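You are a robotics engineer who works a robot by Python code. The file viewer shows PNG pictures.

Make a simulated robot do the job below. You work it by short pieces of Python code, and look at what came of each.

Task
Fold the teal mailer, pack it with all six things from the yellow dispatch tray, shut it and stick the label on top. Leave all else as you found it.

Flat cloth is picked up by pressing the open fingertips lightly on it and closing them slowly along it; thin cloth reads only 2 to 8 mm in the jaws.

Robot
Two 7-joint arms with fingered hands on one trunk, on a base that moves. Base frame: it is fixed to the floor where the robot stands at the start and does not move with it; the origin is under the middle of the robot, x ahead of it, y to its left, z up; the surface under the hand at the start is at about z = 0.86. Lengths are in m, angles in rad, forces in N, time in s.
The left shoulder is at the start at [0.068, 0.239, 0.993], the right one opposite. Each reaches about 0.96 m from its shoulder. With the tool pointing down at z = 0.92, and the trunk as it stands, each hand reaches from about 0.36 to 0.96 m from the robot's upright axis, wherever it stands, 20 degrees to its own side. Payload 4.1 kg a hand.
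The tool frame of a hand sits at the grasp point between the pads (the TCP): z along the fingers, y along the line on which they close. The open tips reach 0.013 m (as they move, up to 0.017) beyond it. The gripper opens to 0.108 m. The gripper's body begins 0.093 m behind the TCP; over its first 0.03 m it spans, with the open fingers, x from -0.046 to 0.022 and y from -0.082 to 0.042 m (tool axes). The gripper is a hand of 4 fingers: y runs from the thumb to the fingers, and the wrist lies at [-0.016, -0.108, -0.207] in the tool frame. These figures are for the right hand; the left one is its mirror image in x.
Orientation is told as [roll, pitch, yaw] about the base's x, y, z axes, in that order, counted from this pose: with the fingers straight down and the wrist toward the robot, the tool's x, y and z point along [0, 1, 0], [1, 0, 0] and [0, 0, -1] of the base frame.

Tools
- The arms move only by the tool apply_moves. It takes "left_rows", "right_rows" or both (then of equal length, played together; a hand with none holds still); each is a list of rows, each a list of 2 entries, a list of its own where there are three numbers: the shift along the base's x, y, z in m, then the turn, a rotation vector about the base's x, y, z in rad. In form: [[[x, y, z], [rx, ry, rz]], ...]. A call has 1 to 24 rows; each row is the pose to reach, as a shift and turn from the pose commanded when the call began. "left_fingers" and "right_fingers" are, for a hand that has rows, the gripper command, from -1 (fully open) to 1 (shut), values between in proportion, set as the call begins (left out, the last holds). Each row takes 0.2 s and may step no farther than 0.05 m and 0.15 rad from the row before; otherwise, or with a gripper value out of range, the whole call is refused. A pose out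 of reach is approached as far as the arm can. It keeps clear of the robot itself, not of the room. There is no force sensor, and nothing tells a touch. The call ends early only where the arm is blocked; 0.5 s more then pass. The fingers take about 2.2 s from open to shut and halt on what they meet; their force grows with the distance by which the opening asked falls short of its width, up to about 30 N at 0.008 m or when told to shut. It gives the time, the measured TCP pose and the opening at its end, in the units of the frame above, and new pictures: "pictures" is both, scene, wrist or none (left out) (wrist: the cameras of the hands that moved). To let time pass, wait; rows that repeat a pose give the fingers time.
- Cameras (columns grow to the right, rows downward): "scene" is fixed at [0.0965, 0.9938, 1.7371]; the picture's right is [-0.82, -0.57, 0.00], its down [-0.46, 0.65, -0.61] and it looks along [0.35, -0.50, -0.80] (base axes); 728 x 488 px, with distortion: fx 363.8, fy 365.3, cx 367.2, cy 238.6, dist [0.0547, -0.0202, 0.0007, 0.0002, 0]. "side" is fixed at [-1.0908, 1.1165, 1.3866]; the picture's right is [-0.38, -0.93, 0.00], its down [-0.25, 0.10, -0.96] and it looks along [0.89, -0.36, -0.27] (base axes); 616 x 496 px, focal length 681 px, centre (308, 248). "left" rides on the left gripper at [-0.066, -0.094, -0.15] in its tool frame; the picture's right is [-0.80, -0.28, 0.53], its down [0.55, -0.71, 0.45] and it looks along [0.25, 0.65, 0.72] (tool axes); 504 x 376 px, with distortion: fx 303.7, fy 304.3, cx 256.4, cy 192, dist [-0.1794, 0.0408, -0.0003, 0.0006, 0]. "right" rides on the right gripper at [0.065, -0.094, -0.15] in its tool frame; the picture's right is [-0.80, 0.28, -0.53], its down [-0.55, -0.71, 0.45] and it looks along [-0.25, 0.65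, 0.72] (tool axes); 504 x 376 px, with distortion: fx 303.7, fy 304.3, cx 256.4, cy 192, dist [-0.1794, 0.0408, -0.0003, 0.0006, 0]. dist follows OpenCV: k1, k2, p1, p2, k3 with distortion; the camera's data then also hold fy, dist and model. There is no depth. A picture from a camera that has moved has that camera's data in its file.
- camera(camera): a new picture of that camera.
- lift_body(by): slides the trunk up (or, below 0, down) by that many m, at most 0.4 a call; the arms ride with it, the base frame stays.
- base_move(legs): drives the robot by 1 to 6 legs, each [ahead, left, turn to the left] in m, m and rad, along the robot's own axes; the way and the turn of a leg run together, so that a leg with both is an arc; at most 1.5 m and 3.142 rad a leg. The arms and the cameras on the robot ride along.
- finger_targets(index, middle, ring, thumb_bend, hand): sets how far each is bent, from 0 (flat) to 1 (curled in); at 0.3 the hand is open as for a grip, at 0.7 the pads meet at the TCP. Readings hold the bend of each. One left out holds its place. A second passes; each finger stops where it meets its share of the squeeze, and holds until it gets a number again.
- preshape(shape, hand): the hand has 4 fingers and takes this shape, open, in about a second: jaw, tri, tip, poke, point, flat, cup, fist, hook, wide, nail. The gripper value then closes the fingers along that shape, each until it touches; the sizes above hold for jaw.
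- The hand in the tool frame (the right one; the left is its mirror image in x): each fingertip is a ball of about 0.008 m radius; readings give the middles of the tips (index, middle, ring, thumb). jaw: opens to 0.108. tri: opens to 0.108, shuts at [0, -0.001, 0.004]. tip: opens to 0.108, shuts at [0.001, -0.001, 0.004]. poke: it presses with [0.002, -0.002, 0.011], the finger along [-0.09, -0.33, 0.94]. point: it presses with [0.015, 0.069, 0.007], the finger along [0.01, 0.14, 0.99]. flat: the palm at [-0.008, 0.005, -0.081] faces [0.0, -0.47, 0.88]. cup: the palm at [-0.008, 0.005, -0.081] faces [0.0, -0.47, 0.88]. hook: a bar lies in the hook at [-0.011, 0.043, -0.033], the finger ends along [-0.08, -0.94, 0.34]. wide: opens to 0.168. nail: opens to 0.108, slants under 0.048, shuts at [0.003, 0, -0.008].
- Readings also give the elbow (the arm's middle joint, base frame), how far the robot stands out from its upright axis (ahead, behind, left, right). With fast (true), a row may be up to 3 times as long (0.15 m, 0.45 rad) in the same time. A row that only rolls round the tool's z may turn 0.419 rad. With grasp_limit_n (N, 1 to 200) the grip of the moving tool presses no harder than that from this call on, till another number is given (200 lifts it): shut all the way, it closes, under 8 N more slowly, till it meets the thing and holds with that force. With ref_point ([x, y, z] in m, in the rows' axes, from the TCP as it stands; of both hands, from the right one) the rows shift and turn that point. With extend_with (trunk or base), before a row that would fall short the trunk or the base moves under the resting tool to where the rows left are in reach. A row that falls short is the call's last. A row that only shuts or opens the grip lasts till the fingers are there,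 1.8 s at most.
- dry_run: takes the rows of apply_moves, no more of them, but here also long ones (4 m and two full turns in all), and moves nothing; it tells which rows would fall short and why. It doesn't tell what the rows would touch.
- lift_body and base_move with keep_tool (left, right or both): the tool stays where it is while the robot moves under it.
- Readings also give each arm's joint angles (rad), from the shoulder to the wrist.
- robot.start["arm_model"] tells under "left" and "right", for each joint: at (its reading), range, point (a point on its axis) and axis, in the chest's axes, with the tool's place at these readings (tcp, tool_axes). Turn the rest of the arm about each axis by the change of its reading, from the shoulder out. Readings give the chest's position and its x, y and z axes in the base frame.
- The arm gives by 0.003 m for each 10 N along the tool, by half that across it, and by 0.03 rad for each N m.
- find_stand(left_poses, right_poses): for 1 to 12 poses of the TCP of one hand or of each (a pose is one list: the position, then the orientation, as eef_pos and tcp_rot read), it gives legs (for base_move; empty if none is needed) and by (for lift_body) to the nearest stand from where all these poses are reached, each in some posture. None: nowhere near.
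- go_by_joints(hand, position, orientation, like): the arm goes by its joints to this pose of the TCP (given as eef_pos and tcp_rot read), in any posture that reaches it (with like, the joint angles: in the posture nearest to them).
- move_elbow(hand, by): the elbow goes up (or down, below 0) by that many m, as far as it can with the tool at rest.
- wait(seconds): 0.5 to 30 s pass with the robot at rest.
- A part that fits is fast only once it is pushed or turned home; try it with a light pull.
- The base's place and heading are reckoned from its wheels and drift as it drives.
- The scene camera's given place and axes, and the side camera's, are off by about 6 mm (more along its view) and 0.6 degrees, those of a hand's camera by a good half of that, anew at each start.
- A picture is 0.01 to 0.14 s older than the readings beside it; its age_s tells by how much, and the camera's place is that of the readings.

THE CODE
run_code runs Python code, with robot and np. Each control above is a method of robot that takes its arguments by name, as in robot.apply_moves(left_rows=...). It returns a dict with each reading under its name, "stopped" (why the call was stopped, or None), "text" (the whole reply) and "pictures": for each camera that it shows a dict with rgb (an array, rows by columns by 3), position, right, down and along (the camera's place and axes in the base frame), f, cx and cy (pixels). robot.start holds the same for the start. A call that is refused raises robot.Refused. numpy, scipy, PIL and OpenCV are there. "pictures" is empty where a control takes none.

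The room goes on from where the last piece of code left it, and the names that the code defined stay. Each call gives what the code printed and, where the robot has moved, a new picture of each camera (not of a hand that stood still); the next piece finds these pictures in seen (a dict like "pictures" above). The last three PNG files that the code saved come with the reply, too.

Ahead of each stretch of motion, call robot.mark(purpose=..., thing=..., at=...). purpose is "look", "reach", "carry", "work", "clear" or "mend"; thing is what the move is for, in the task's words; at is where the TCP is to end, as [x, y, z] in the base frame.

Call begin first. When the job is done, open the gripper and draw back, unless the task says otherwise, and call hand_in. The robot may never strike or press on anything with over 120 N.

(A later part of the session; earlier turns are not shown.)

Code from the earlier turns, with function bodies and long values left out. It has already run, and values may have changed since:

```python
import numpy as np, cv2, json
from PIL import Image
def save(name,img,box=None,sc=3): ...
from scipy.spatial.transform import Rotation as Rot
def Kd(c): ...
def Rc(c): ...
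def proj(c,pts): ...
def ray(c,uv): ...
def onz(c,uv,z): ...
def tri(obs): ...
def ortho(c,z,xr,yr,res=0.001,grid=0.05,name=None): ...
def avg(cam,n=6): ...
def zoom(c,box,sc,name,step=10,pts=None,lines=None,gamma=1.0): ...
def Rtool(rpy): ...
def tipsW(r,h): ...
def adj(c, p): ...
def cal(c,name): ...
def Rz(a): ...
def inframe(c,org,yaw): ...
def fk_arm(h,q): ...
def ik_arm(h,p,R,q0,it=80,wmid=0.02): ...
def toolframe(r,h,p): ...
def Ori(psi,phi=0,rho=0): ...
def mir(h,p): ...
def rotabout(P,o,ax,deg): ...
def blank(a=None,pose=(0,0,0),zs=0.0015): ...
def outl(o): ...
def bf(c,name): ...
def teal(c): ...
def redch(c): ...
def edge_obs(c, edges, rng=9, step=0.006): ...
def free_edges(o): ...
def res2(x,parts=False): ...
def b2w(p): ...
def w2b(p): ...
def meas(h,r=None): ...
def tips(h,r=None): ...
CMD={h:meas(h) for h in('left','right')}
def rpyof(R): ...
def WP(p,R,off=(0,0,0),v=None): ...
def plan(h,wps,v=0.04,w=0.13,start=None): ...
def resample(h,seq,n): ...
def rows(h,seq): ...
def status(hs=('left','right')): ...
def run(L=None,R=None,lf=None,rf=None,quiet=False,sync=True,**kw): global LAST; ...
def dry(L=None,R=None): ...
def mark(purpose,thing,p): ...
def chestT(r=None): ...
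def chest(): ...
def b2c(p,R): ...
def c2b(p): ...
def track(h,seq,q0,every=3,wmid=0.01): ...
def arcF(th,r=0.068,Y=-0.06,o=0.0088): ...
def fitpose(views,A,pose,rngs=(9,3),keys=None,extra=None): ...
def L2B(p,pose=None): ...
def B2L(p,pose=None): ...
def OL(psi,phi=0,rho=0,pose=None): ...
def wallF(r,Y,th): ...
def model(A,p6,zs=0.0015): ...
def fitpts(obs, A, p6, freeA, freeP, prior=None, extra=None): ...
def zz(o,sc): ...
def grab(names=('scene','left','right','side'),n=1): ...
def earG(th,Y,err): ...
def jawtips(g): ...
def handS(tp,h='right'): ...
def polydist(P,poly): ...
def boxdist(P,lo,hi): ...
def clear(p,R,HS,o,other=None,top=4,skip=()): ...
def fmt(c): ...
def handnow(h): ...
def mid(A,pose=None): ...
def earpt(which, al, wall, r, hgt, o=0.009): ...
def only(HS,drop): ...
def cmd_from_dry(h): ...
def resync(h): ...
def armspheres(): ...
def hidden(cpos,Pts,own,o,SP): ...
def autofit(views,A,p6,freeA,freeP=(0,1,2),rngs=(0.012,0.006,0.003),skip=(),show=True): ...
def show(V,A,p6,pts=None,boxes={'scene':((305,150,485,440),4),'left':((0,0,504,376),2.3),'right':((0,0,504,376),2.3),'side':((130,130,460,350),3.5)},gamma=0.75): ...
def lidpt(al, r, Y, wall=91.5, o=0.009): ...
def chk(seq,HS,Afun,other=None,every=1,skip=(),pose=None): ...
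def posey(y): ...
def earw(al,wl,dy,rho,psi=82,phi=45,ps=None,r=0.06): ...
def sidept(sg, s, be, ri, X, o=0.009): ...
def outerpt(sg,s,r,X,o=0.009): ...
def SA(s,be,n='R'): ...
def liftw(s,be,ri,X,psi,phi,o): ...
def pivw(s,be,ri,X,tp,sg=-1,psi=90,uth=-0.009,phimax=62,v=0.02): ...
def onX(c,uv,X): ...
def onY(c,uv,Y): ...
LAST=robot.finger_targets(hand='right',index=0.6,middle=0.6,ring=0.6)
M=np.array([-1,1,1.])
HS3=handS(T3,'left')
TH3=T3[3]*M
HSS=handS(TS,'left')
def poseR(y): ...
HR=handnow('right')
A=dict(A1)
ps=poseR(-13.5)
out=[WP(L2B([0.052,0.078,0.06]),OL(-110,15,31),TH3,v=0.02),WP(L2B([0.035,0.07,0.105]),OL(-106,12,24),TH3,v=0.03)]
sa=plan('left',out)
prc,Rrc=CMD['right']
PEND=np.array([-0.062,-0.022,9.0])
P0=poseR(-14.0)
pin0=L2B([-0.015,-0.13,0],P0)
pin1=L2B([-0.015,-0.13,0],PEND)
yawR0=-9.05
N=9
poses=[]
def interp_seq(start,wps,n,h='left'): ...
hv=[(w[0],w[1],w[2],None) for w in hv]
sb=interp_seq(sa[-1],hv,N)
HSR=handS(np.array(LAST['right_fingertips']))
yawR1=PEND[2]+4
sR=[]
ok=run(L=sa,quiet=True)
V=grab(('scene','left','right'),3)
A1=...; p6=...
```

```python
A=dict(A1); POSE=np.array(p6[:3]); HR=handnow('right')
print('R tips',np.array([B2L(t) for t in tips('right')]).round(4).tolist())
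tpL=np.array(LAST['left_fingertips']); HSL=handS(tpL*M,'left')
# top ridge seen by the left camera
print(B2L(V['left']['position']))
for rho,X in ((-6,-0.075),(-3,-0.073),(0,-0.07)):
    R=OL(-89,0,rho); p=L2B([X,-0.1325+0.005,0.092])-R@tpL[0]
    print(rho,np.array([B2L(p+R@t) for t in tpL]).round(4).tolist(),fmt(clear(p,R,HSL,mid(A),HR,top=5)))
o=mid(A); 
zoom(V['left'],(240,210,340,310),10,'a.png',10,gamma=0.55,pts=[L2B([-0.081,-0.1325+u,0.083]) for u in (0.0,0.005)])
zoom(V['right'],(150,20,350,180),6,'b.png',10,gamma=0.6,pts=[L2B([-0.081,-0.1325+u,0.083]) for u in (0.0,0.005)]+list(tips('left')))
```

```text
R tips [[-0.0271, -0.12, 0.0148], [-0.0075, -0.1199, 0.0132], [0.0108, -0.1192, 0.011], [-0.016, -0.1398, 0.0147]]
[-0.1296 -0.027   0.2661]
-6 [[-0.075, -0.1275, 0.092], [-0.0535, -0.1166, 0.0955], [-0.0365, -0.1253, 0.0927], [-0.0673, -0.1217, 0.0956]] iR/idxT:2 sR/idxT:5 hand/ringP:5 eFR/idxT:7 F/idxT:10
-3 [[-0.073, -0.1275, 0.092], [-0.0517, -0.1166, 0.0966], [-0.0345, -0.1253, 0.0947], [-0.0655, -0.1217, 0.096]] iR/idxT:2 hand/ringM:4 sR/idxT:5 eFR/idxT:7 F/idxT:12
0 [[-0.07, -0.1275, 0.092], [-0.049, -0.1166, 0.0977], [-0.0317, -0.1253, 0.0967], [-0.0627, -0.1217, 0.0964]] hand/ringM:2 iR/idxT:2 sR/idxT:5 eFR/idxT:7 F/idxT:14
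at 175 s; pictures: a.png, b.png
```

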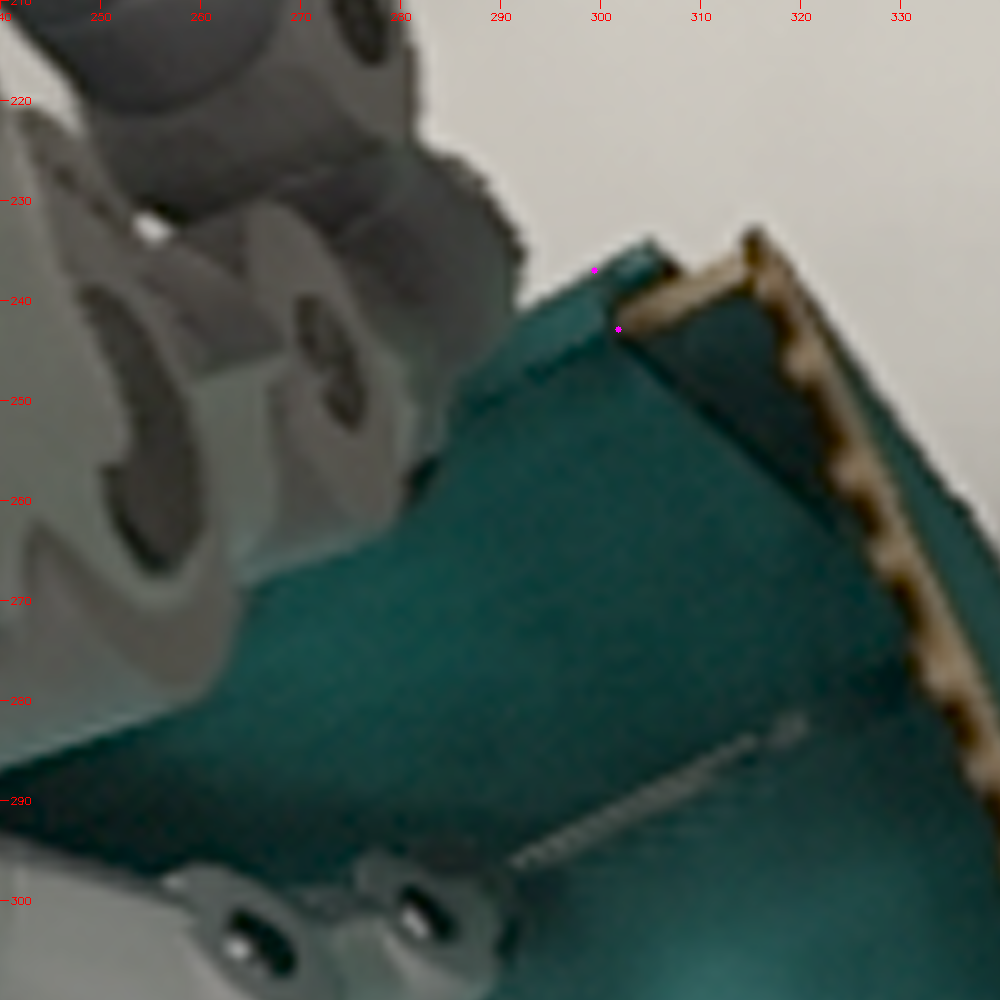

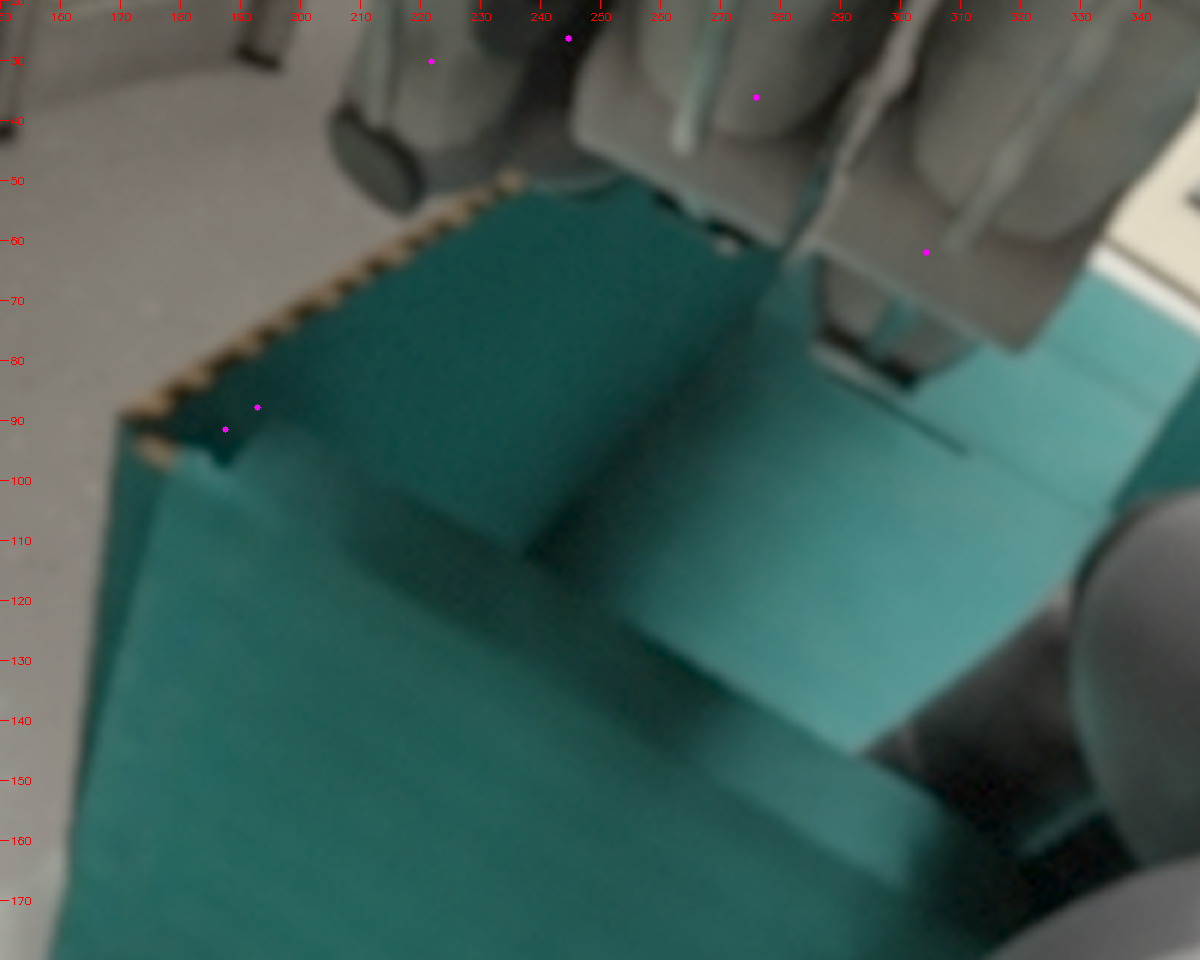

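```python
Vb=V
R=OL(-89,0,-5); pT=L2B([-0.0765,-0.1325+0.005,0.0905])-R@tpL[0]-np.array([0.0015,0,0])
sL=plan('left',[WP(pT+[0,0,0.009],R,v=0.016),WP(pT,R,v=0.009),WP(pT+[0,0,-0.014],R,v=0.005)]); sL.append(sL[-1])
prc,Rrc=CMD['right']; sR=[(prc+[0,0,-0.004*min(1,max(0,(k-2)/3))],Rrc) for k in range(len(sL))]
mark('work','top of the right wall (press down, tabs into the slots)',sL[-1][0])
run(L=sL,R=sR)
print(np.array([B2L(t) for t in tips('left')]).round(4).tolist())
V=grab(('scene','left','right'),3)
ims=[zoom(v['right'],(155,60,255,150),6,None,10,gamma=0.6) for v in (Vb,V)]
ims2=[zoom(V['left'],(240,190,340,280),6,None,10,gamma=0.5),zoom(V['left'],(260,240,360,330),6,None,10,gamma=0.5)]
Image.fromarray(np.vstack([np.hstack(ims),np.hstack(ims2)])).save('a.png')
```

```text
t 177.2
left tcp [-0.1108 -0.1538  0.0909] err mm [ 1.8 -3.2 10.2] deg [-0.8 -0.2  0.3] open 0.0 bend [0.67, 0.73, 0.72, 0.7] 
   q [0.963, 0.319, -0.843, 1.864, 1.145, -1.361, 0.024] elbow [-0.235  0.249  0.169] 
   tips [[-0.1198, -0.1606, 0.0862], [-0.1019, -0.1485, 0.089], [-0.0833, -0.1485, 0.0889], [-0.1137, -0.1503, 0.0888]] 
   tool tips [[-0.0094, 0.0054, 0.0056], [0.0097, -0.004, 0.001], [0.0281, -0.0013, -0.0004], [-0.0022, -0.0039, 0.0022]]
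right tcp [-0.0591 -0.1579  0.0137] err mm [-0.3  0.   5.1] deg [ 0.3 -0.1  0.1] open 0.0149 bend [0.64, 0.67, 0.68, 0.68] 
   q [1.164, 0.808, -1.468, 1.161, -0.764, 1.199, 1.653] elbow [-0.237 -0.457  0.293] 
   tips [[-0.0724, -0.1447, 0.0131], [-0.0531, -0.1416, 0.0122], [-0.0358, -0.1393, 0.0109], [-0.0598, -0.1629, 0.014]] 
   tool tips [[0.0093, 0.0157, 0.0043], [-0.01, 0.0143, 0.0011], [-0.0272, 0.0125, -0.0014], [0.0019, -0.0046, -0.0004]]
[[-0.0759, -0.1307, 0.0862], [-0.0567, -0.1208, 0.089], [-0.0382, -0.1231, 0.0889], [-0.0686, -0.1212, 0.0888]]
at 177 s; pictures: scene, left, side, a.png
```

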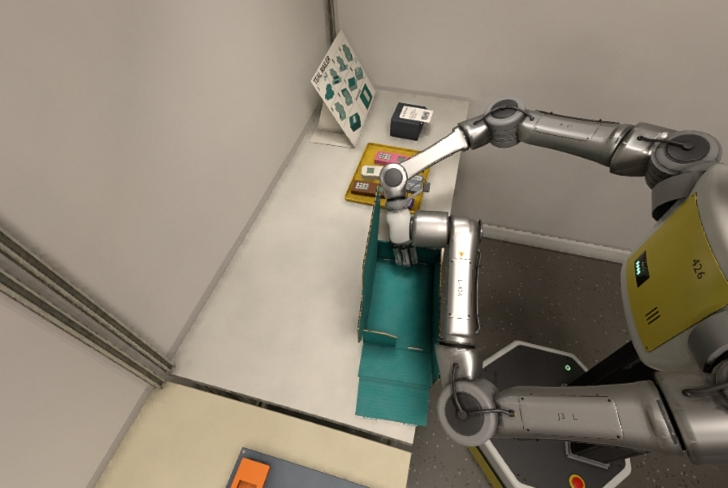

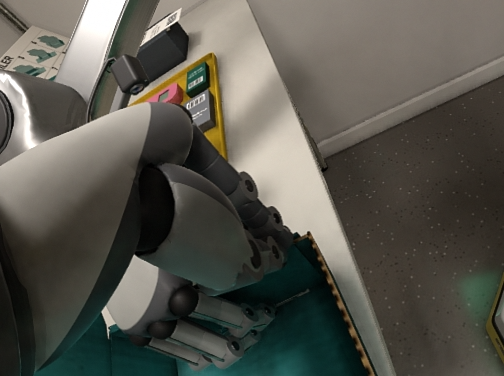

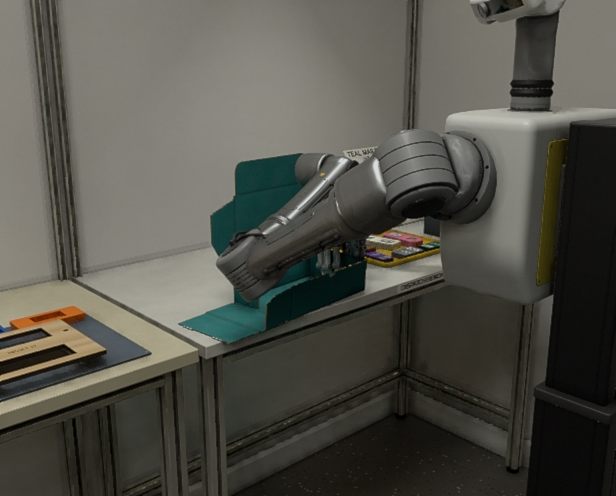

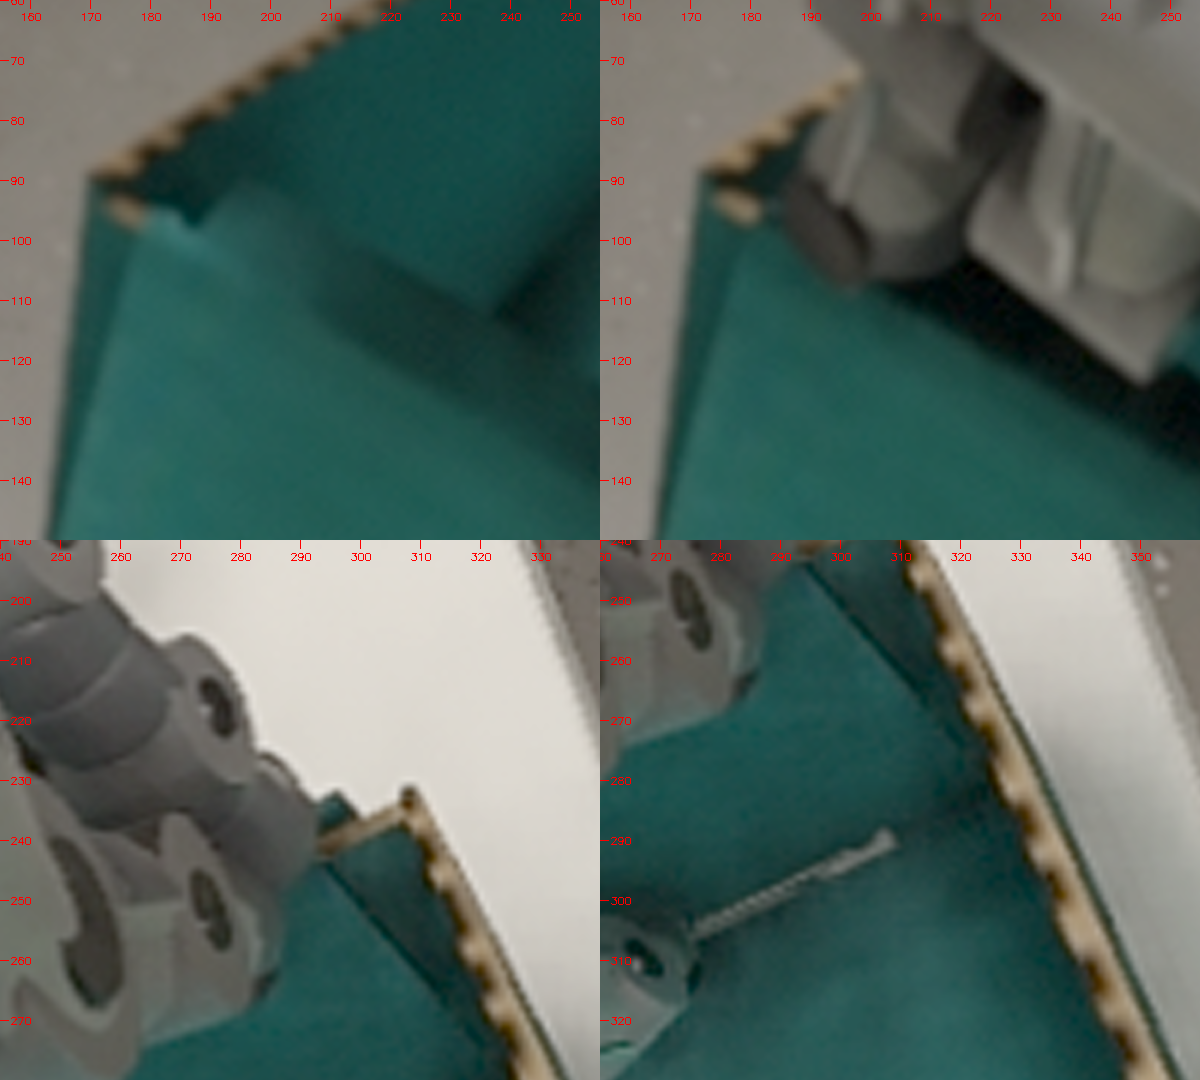

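```python
Vb=V
pl,Rl=CMD['left']; ey=Rz(np.radians(POSE[2]))@np.array([0,1.,0])
run(L=[(pl+ey*0.002+[0,0,-0.003],Rl),(pl+ey*0.003+[0,0,-0.006],Rl),(pl+ey*0.003+[0,0,-0.006],Rl)])
print(np.array([B2L(t) for t in tips('left')]).round(4).tolist())
Vc=grab(('scene','left','right'),3)
ims=[zoom(v['right'],(155,60,255,150),6,None,10,gamma=0.6) for v in (Vb,Vc)]
ims2=[zoom(v['left'],(250,220,350,320),6,None,10,gamma=0.5) for v in (Vb,Vc)]
Image.fromarray(np.vstack([np.hstack(ims),np.hstack(ims2)])).save('a.png')
zoom(Vc['scene'],(370,232,445,272),14,'b.png',10,gamma=0.6);
```

```text
t 178.3
left tcp [-0.1109 -0.1518  0.0905] err mm [ 2.1 -4.2 15.8] deg [-1.1 -0.2  0.2] open 0.0 bend [0.67, 0.73, 0.72, 0.7] 
   q [0.956, 0.325, -0.84, 1.868, 1.147, -1.356, 0.019] elbow [-0.239  0.252  0.168] 
   tips [[-0.1209, -0.1577, 0.0866], [-0.102, -0.1465, 0.0886], [-0.0833, -0.1459, 0.0883], [-0.1132, -0.1487, 0.0878]] 
   tool tips [[-0.0103, 0.0043, 0.0049], [0.0097, -0.004, 0.001], [0.0283, -0.0019, -0.0003], [-0.0015, -0.0035, 0.0028]]
[[-0.0766, -0.1277, 0.0866], [-0.0566, -0.1189, 0.0886], [-0.0379, -0.1206, 0.0883], [-0.0679, -0.1197, 0.0878]]
at 178 s; pictures: scene, side, a.png, b.png
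```

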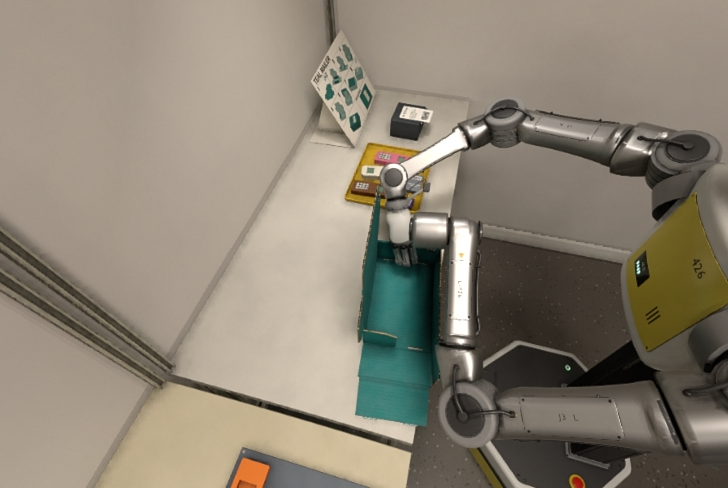

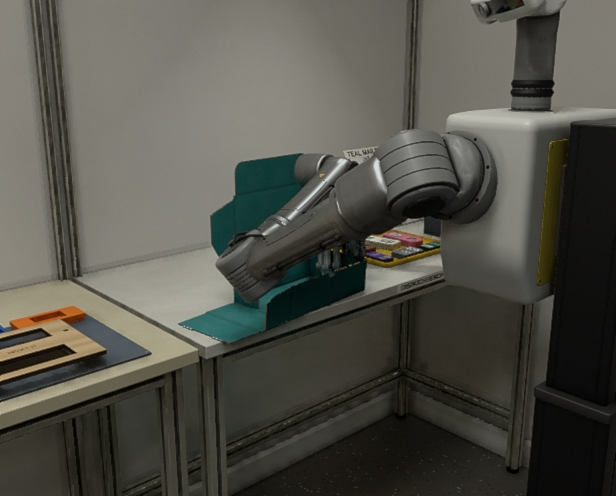

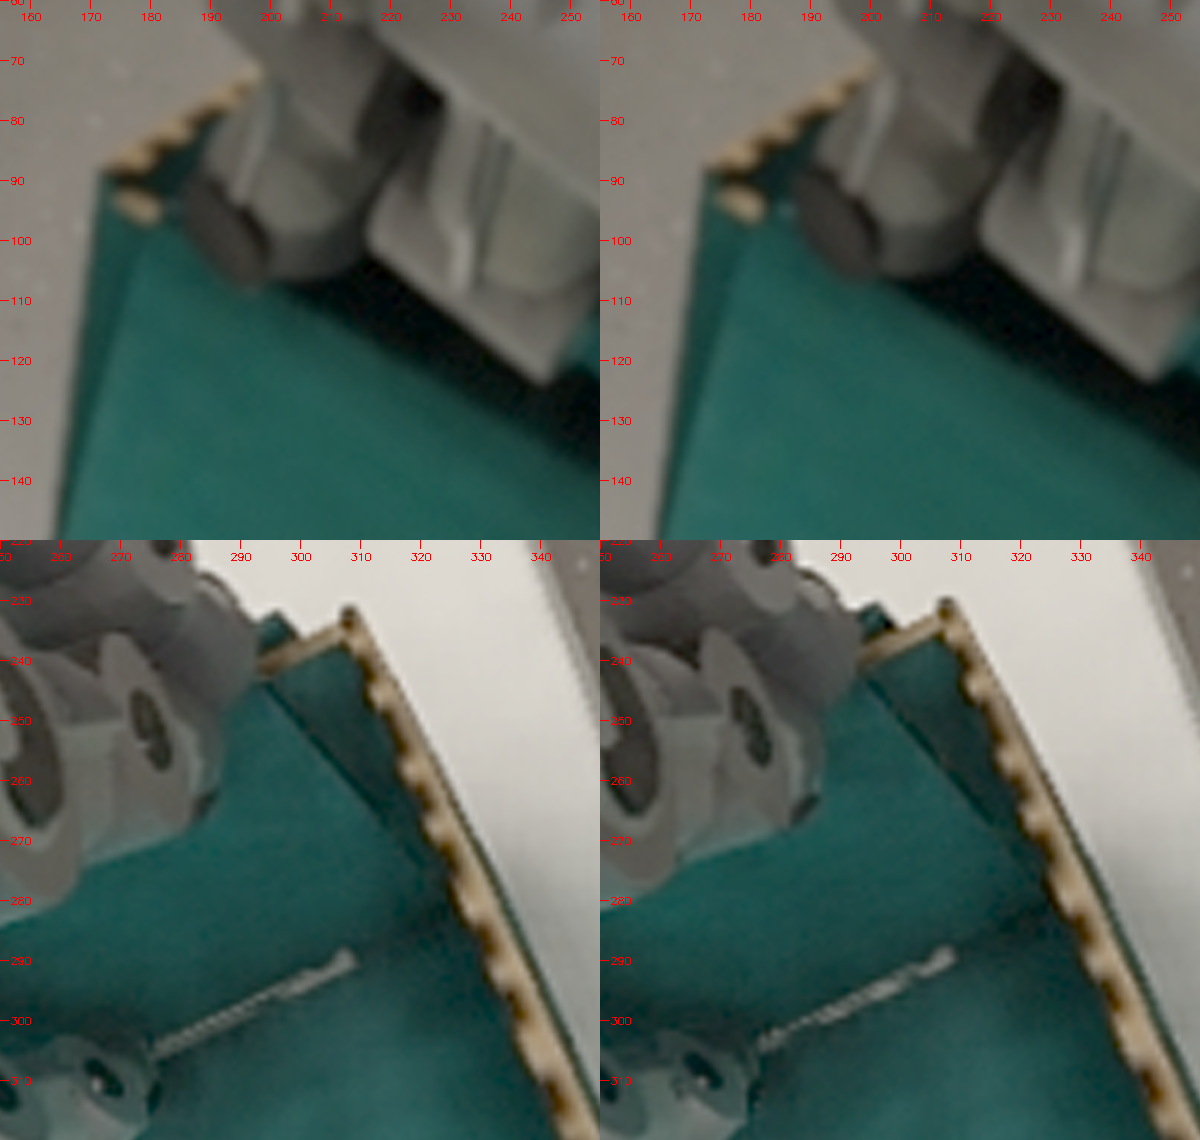

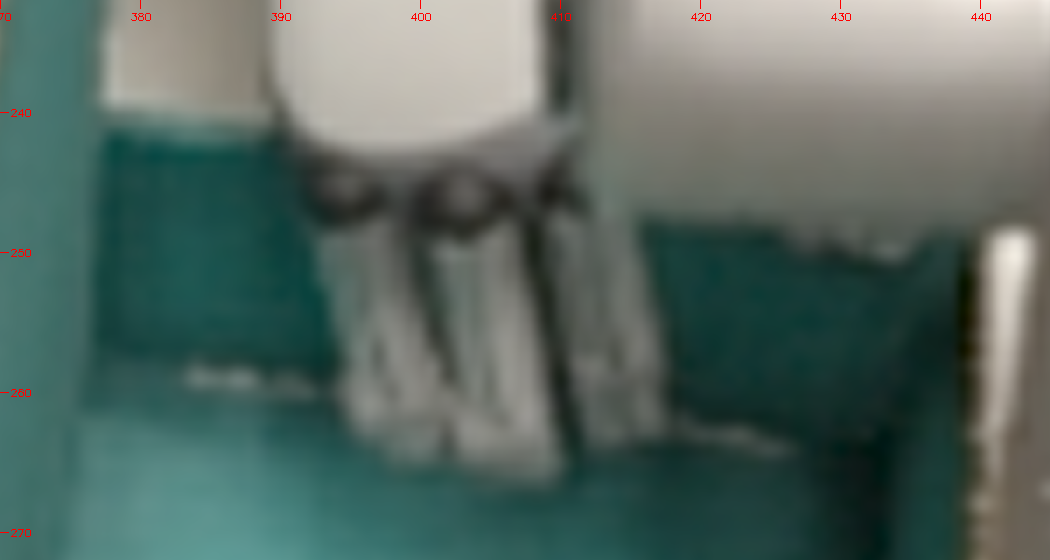

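```python
pl,Rl=CMD['left']; prc,Rrc=CMD['right']
run(L=[(pl-ey*0.0015+[0,0,0.005],Rl),(pl-ey*0.003+[0,0,0.010],Rl)],R=[(prc+[0,0,0.003],Rrc),(prc+[0,0,0.006],Rrc)],quiet=True)
LAST=robot.finger_targets(hand='right',index=0.57,middle=0.57,ring=0.57); status()
print(np.array([B2L(t) for t in tips('right')]).round(4).tolist())
V=grab(('scene','left','right'),3)
ims=[zoom(v['right'],(155,60,255,150),6,None,10,gamma=0.6) for v in (Vc,V)]
ims2=[zoom(v['left'],(250,220,350,320),6,None,10,gamma=0.5) for v in (Vc,V)]
Image.fromarray(np.vstack([np.hstack(ims),np.hstack(ims2)])).save('a.png')
zoom(V['scene'],(370,232,445,272),14,'b.png',10,gamma=0.6);
```

```text
left tcp [-0.1125 -0.1523  0.0912] err mm [ 0.1 -1.7  6.5] deg [-0.5 -0.1  0.2] open 0.0 bend [0.67, 0.73, 0.72, 0.7] 
   q [0.963, 0.323, -0.843, 1.871, 1.148, -1.367, 0.028] elbow [-0.239  0.249  0.17 ] 
   tips [[-0.123, -0.159, 0.0871], [-0.1024, -0.1466, 0.0881], [-0.0848, -0.1466, 0.0885], [-0.1149, -0.1499, 0.0891]] 
   tool tips [[-0.0109, 0.0051, 0.0051], [0.011, -0.0042, 0.0021], [0.0284, -0.0017, 0.0002], [-0.0018, -0.0027, 0.0022]]
right tcp [-0.0601 -0.16    0.0137] err mm [-1.3 -2.1 -0.9] deg [-0.1  0.   0.2] open 0.0147 bend [0.57, 0.58, 0.57, 0.75] 
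   q [1.166, 0.815, -1.47, 1.171, -0.768, 1.199, 1.662] elbow [-0.237 -0.459  0.293] 
   tips [[-0.0752, -0.1388, 0.013], [-0.056, -0.1332, 0.0123], [-0.0398, -0.1263, 0.0132], [-0.0607, -0.165, 0.014]] 
   tool tips [[0.009, 0.0239, 0.0052], [-0.0107, 0.0249, 0.0018], [-0.0276, 0.028, -0.0024], [0.0019, -0.0046, -0.0004]]
[[-0.029, -0.1145, 0.013], [-0.0093, -0.1113, 0.0123], [0.0077, -0.1064, 0.0132], [-0.0178, -0.1422, 0.014]]
at 181 s; pictures: scene, right, side, a.png, b.png
```

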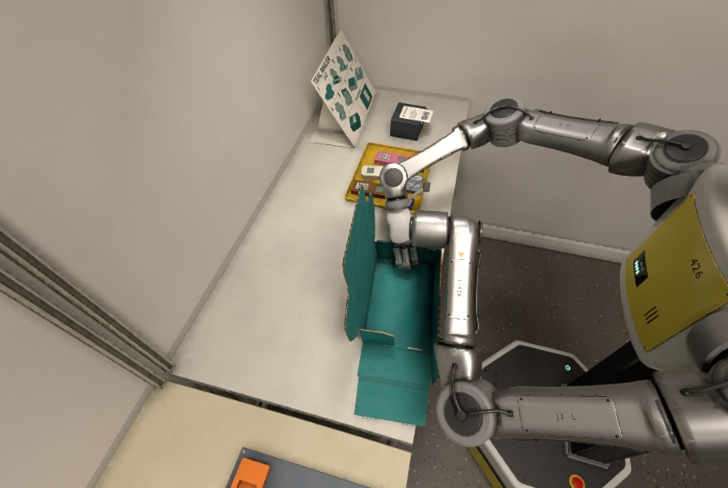

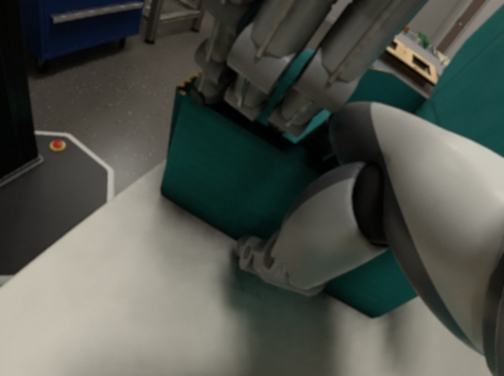

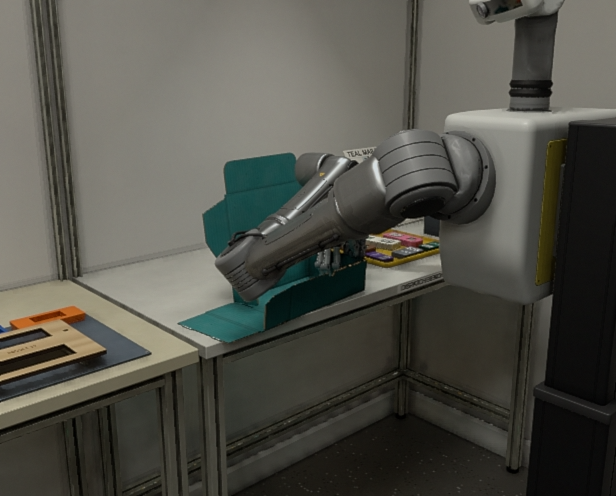

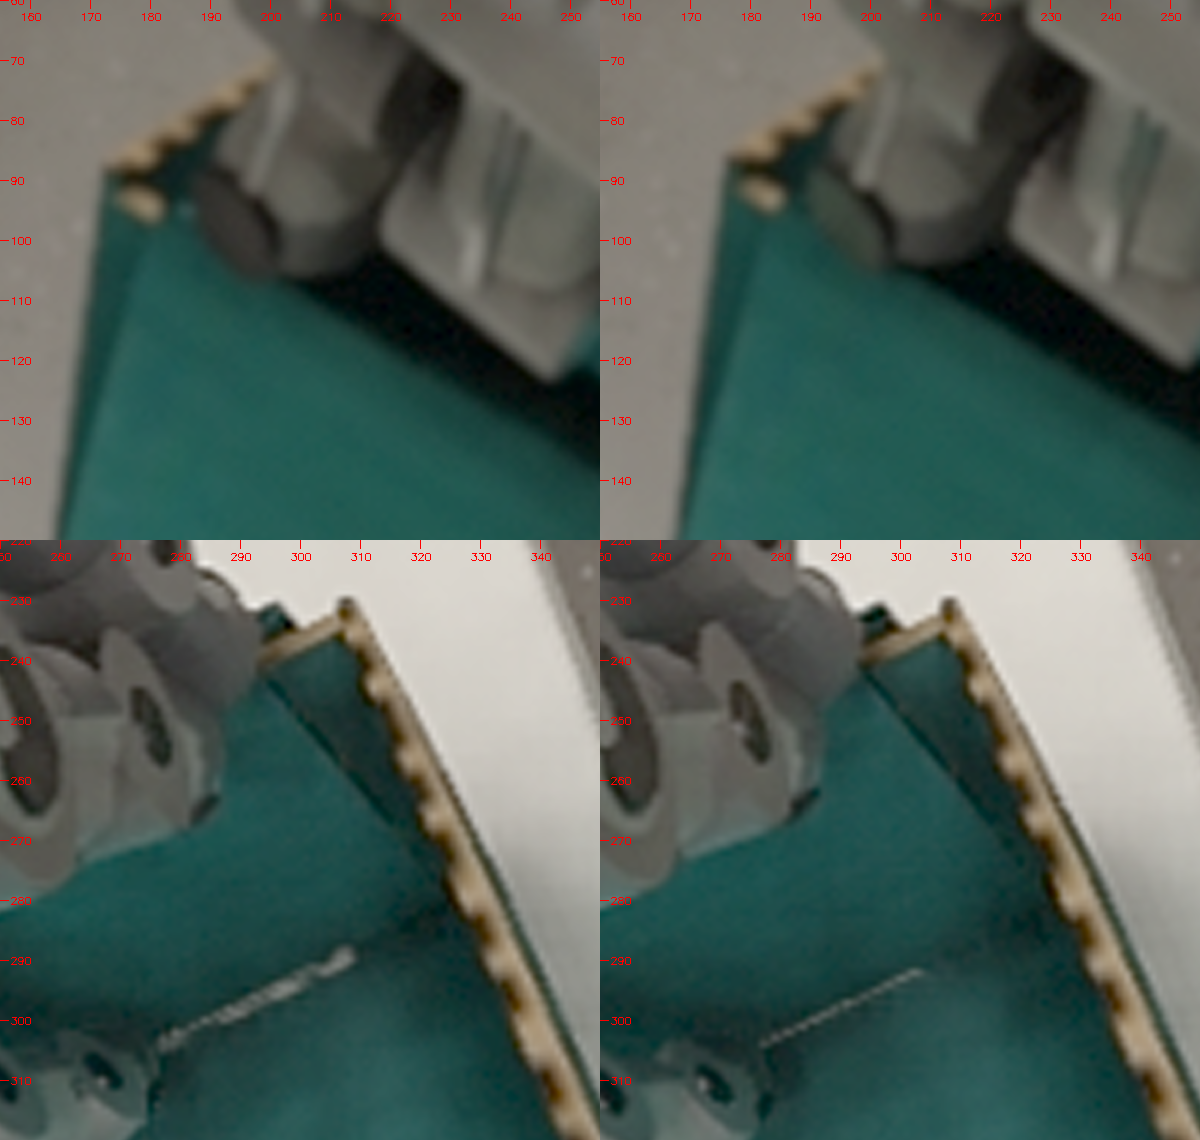

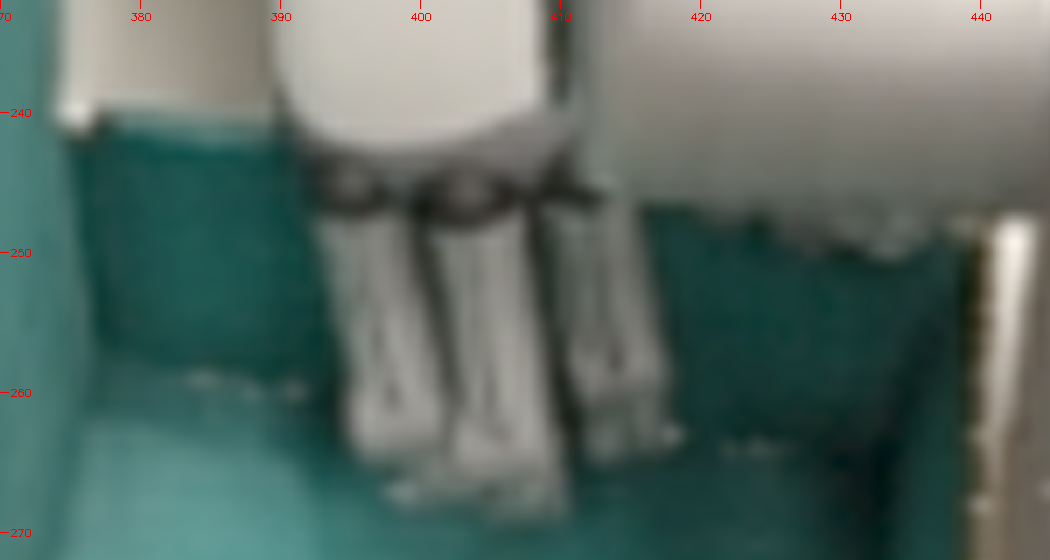

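```python
Vb=V
pl,Rl=CMD['left']
s=plan('left',[WP(pl+[0,0,0.016],Rl,v=0.009),WP(pl+ey*0.03+[-0.006,0,0.042],OL(-89,2,0),v=0.025)])
mark('clear','top of the right wall',s[-1][0])
run(L=s)
V=grab(('scene','left','right'),3)
ims=[zoom(v['right'],(155,60,255,150),6,None,10,gamma=0.6) for v in (Vb,V)]
ims2=[zoom(Vb['left'],(250,220,350,320),6,None,10,gamma=0.5),zoom(V['left'],(250,200,350,300),6,None,10,gamma=0.5)]
Image.fromarray(np.vstack([np.hstack(ims),np.hstack(ims2)])).save('a.png')
zoom(V['scene'],(370,232,445,272),14,'b.png',10,gamma=0.6);
A1,p6=autofit(list(V.values()),dict(A,B=83),POSE,['F','B','lid','eBL'],freeP=(0,1,2),rngs=(0.012,0.006,0.003),skip=('eFR','eBR','iR','slotR1','slotR-1'))
```

```text
t 182.2
left tcp [-0.1218 -0.1181  0.1272] err mm [0.5 2.7 0.5] deg [0.2 0.  0.1] open 0.0 bend [0.67, 0.73, 0.71, 0.7] 
   q [0.955, 0.41, -0.805, 2.044, 1.124, -1.405, 0.077] elbow [-0.238  0.284  0.177] 
   tips [[-0.1296, -0.1226, 0.122], [-0.1121, -0.1135, 0.1267], [-0.0936, -0.1174, 0.1276], [-0.124, -0.1158, 0.1249]] 
   tool tips [[-0.0083, 0.0032, 0.0053], [0.0103, -0.0032, 0.0004], [0.028, 0.0033, -0.0003], [-0.0018, -0.0027, 0.0022]]
{'F': 87.4, 'eBL': 87.2, 'B': 84.2, 'eBR': 90.0, 'lid': -0.2, 'eFR': 91.0, 'sR': 91.0, 's1R': 65.0, 's2R': 114.0, 'sL': 0.0} [-0.0586 -0.022   6.6142  0.      0.      0.    ] med 0.26 {'F': 17, 'tuck': 37, 'wL': 33, 'eBL': 24, 'eFL': 6, 'iL': 41, 'sL': 15, 'slotL-1': 8, 'wR': 25, 'sR': 21}
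at 184 s; pictures: scene, right, left, side, a.png, b.png
```

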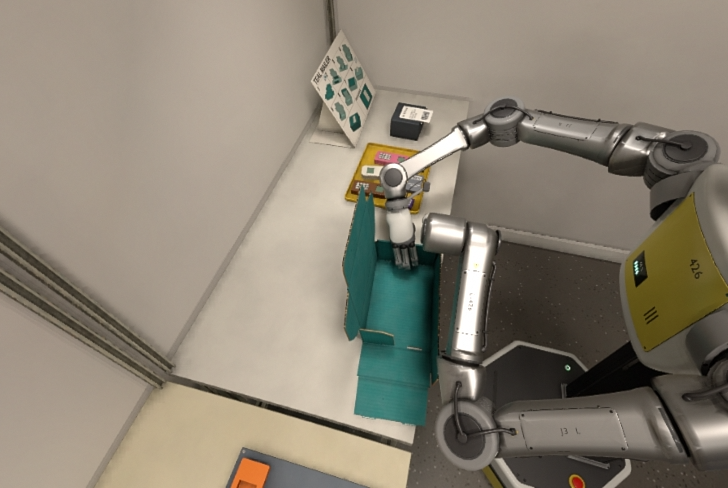

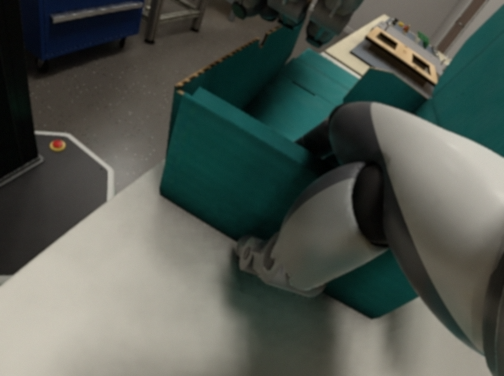

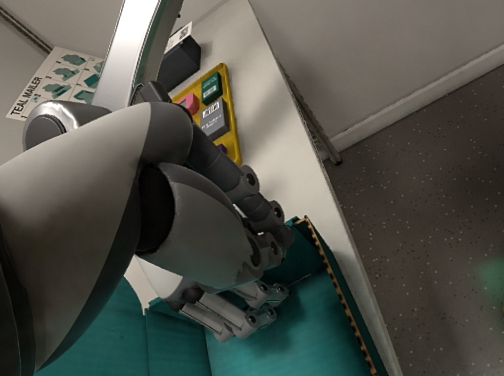

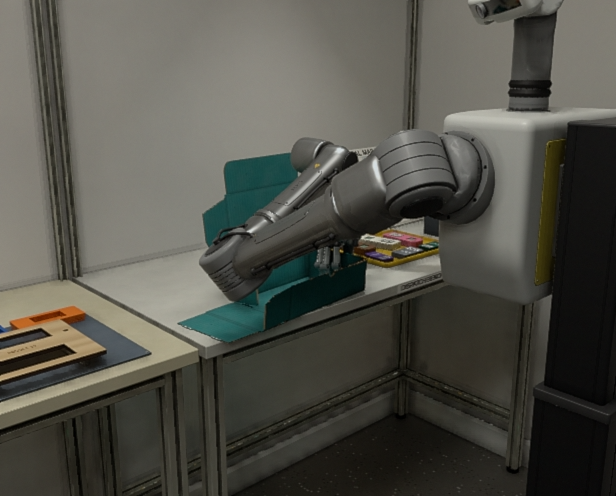

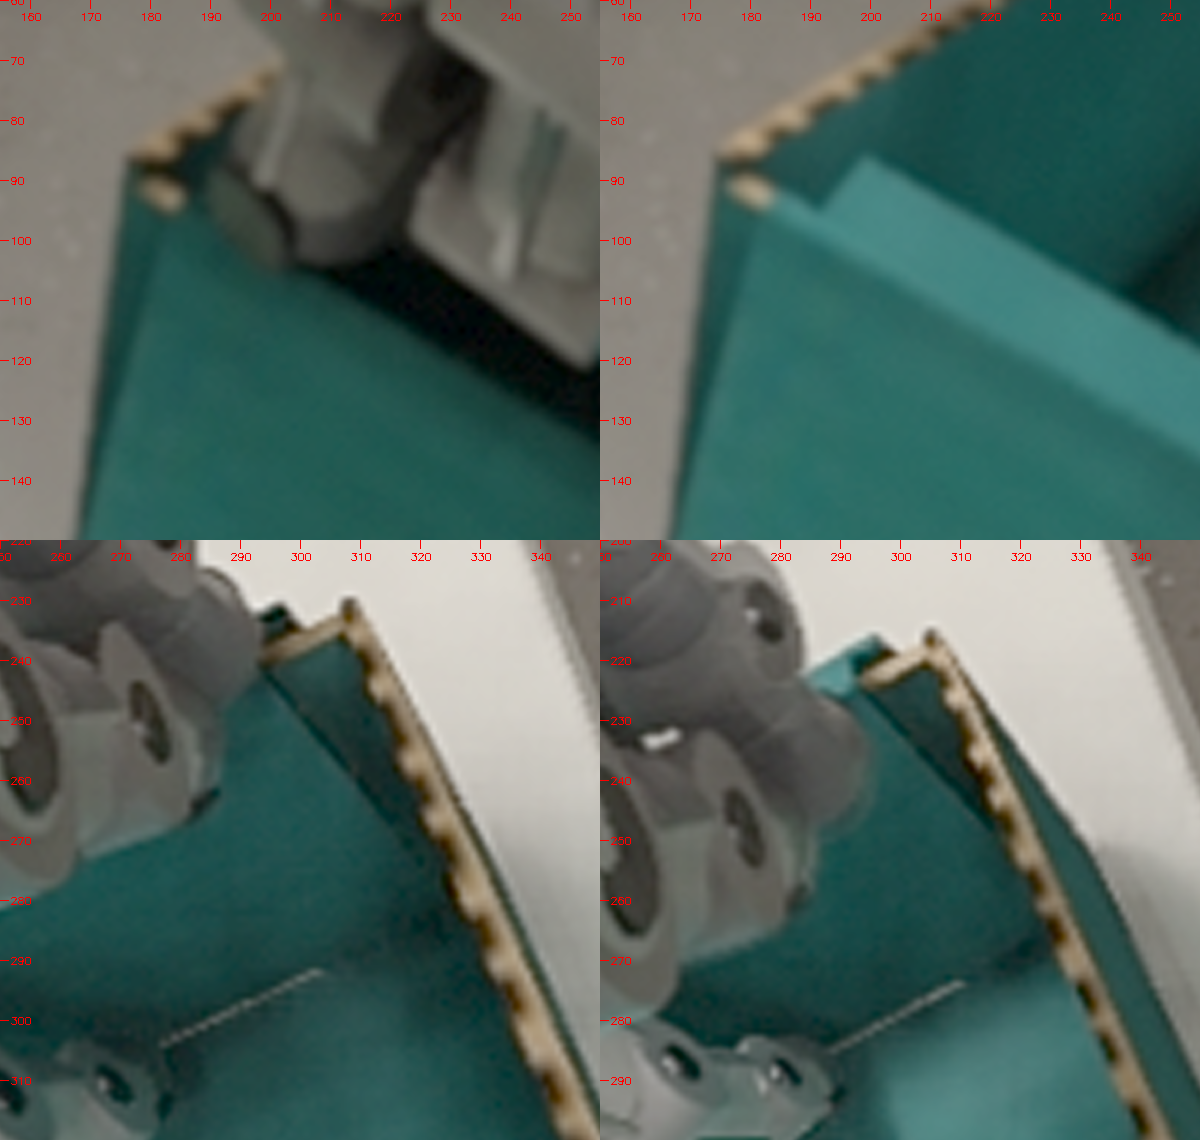

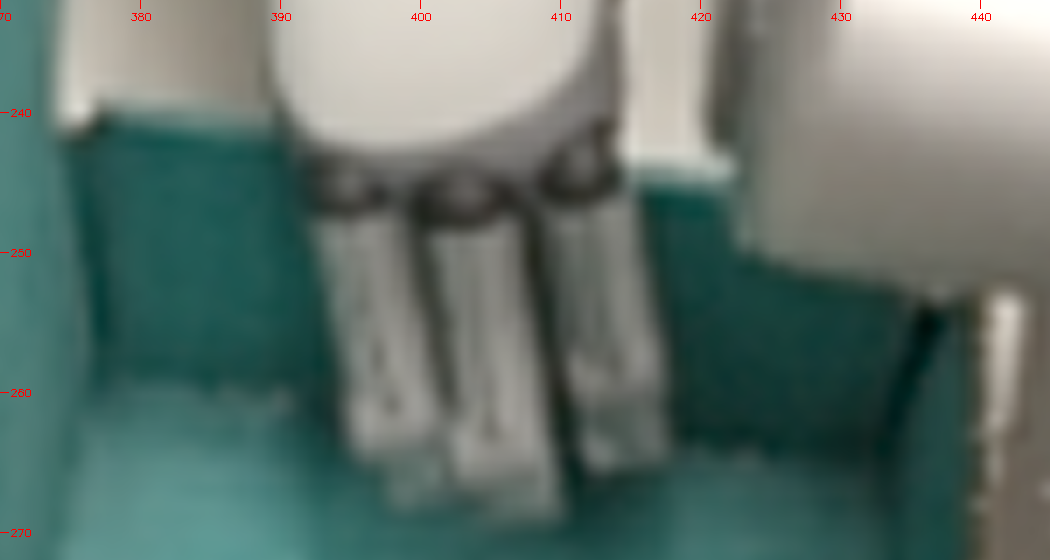

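```python
POSE=np.array(p6[:3]); A=dict(A1)
print(np.array([B2L(t) for t in tips('right')]).round(4).tolist(),LAST['right_fingertips'])
def ortl(c,z,name=None):
    X,Y=np.meshgrid(np.arange(-0.10,0.10,0.0002),np.arange(-0.15,-0.10,0.0002)); Pw=np.stack([X,Y,np.full_like(X,z)],-1)@Rz(np.radians(POSE[2])).T+[POSE[0],POSE[1],0]
    uv=proj(c,Pw).astype(np.float32); im=cv2.remap((255*(np.asarray(c['rgb'])/255.)**0.55).astype(np.uint8),uv[...,0],uv[...,1],cv2.INTER_CUBIC)
    for y in (-0.1325,-0.1288,-0.1238,-0.12):
        r=int((y+0.15)/0.0002); im[r,::6]=(255,0,0)
    return im
Image.fromarray(np.vstack([ortl(v['left'],0.0025) for v in (Vc,Vb,V)])).save('a.png')
Image.fromarray(np.vstack([ortl(v['scene'],0.0025) for v in (Vc,Vb,V)])).save('b.png')
```

```text
[[-0.0285, -0.1142, 0.0136], [-0.0088, -0.1084, 0.0131], [0.008, -0.1062, 0.0126], [-0.0173, -0.1422, 0.0135]] [[0.009, 0.0243, 0.004], [-0.0109, 0.0278, 0.0006], [-0.0276, 0.028, -0.0024], [0.0019, -0.0046, -0.0004]]
at 184 s; pictures: a.png, b.png
```

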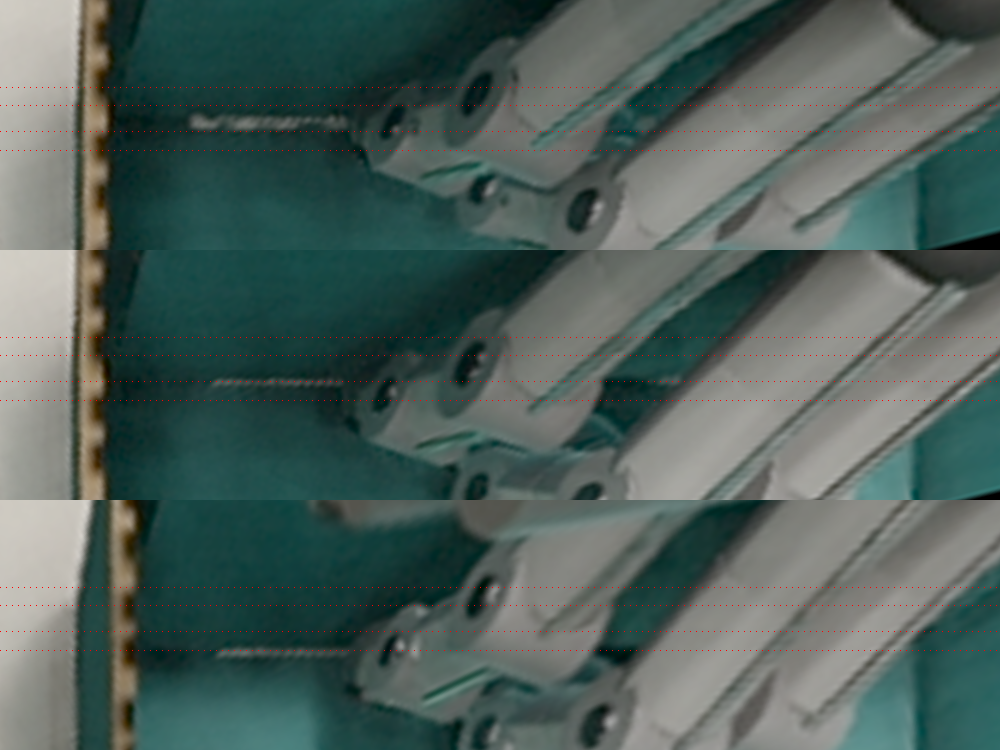

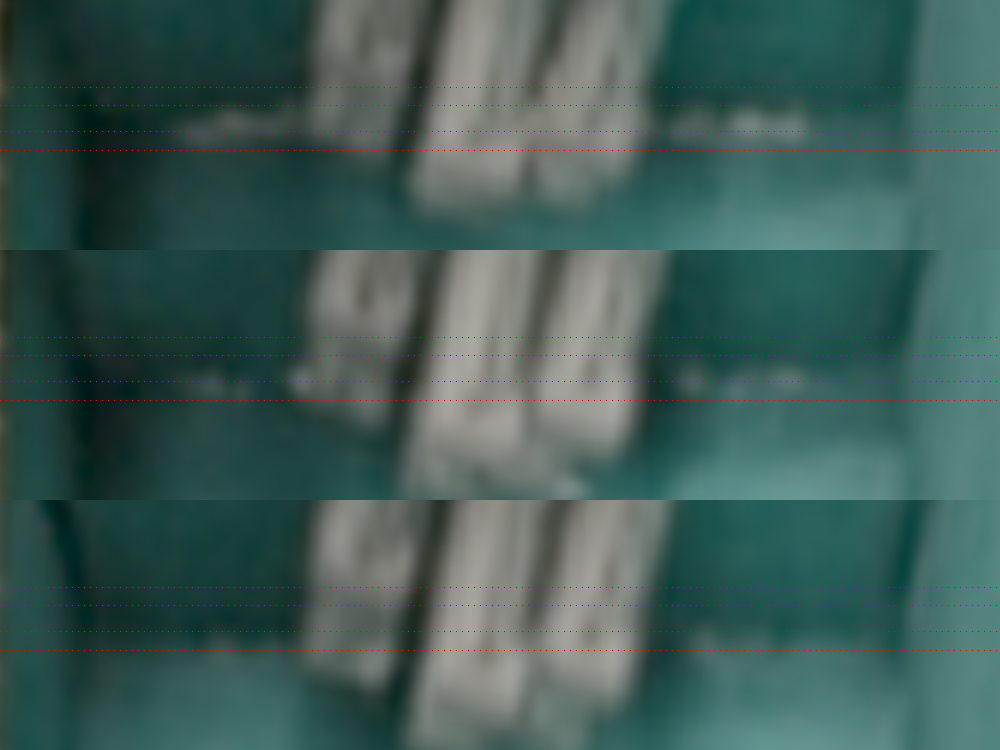

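```python
prc,Rrc=CMD['right']
mark('mend','right inner wall of the mailer (tabs had not caught; hold lightly, press the top again)',prc)
run(R=[(prc+ey*0.001+[0,0,-0.001],Rrc),(prc+ey*0.002+[0,0,-0.002],Rrc),(prc+ey*0.002+[0,0,-0.002],Rrc)],rf=1,grasp_limit_n=8)
V=grab(('scene','left','right'),2)
A1,p6=autofit(list(V.values()),A,POSE,['F','B','lid','eBL'],freeP=(0,1,2),rngs=(0.006,0.003),skip=('eFR','eBR','iR','slotR1','slotR-1'))
A=dict(A1); POSE=np.array(p6[:3]); HR=handnow('right'); tpL=np.array(LAST['left_fingertips']); HSL=handS(tpL*M,'left')
print('R',np.array([B2L(t) for t in tips('right')]).round(4).tolist())
for rho in (-2,0,2):
    R=OL(-89,0,rho); p=L2B([-0.074,-0.1325+0.0065,0.089])-R@tpL[0]
    print(rho,np.array([B2L(p+R@t) for t in tpL]).round(4).tolist(),fmt(clear(p,R,HSL,mid(A),HR,top=5)))
Image.fromarray(np.vstack([ortl(v['left'],0.0025) for v in (Vc,V)])).save('a.png')
Vd=V
```

```text
t 185.2
right tcp [-0.0592 -0.1549  0.0134] err mm [-0.2  1.1  0.8] deg [ 0.4 -0.2  0.3] open 0.028 bend [0.58, 0.59, 0.6, 0.63] 
   q [1.164, 0.813, -1.464, 1.175, -0.764, 1.194, 1.658] elbow [-0.236 -0.46   0.291] 
   tips [[-0.0744, -0.1342, 0.0136], [-0.0561, -0.1283, 0.0112], [-0.0387, -0.127, 0.0101], [-0.0575, -0.164, 0.0118]] 
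   tool tips [[0.0093, 0.0235, 0.0044], [-0.01, 0.0247, 0.003], [-0.0271, 0.0219, 0.0003], [0.0003, -0.0094, 0.0006]]
{'F': 86.4, 'eBL': 87.2, 'B': 84.3, 'eBR': 90.0, 'lid': -0.4, 'eFR': 91.0, 'sR': 91.0, 's1R': 65.0, 's2R': 114.0, 'sL': 0.0} [-0.0587 -0.0223  6.7009  0.      0.      0.    ] med 0.25 {'F': 17, 'tuck': 36, 'wL': 34, 'eBL': 26, 'eFL': 4, 'iL': 41, 'sL': 15, 'slotL-1': 8, 'wR': 24, 'sR': 18}
R [[-0.0286, -0.1093, 0.0136], [-0.0098, -0.1056, 0.0112], [0.0077, -0.1062, 0.0101], [-0.0153, -0.1408, 0.0118]]
-2 [[-0.074, -0.126, 0.089], [-0.056, -0.1121, 0.094], [-0.0377, -0.1194, 0.0945], [-0.0683, -0.1186, 0.0953]] iR/idxT:-1 sR/idxT:2 eFR/idxT:4 hand/ringM:5 F/idxT:10
0 [[-0.074, -0.126, 0.089], [-0.0561, -0.1121, 0.0946], [-0.0379, -0.1194, 0.0958], [-0.0685, -0.1186, 0.0955]] iR/idxT:-1 sR/idxT:2 eFR/idxT:4 hand/ringM:5 F/idxT:10
2 [[-0.074, -0.126, 0.089], [-0.0563, -0.1121, 0.0952], [-0.0382, -0.1194, 0.0971], [-0.0688, -0.1186, 0.0957]] iR/idxT:-1 sR/idxT:2 eFR/idxT:4 hand/ringT:5 F/idxT:10
at 189 s; pictures: scene, right, side, a.png
```

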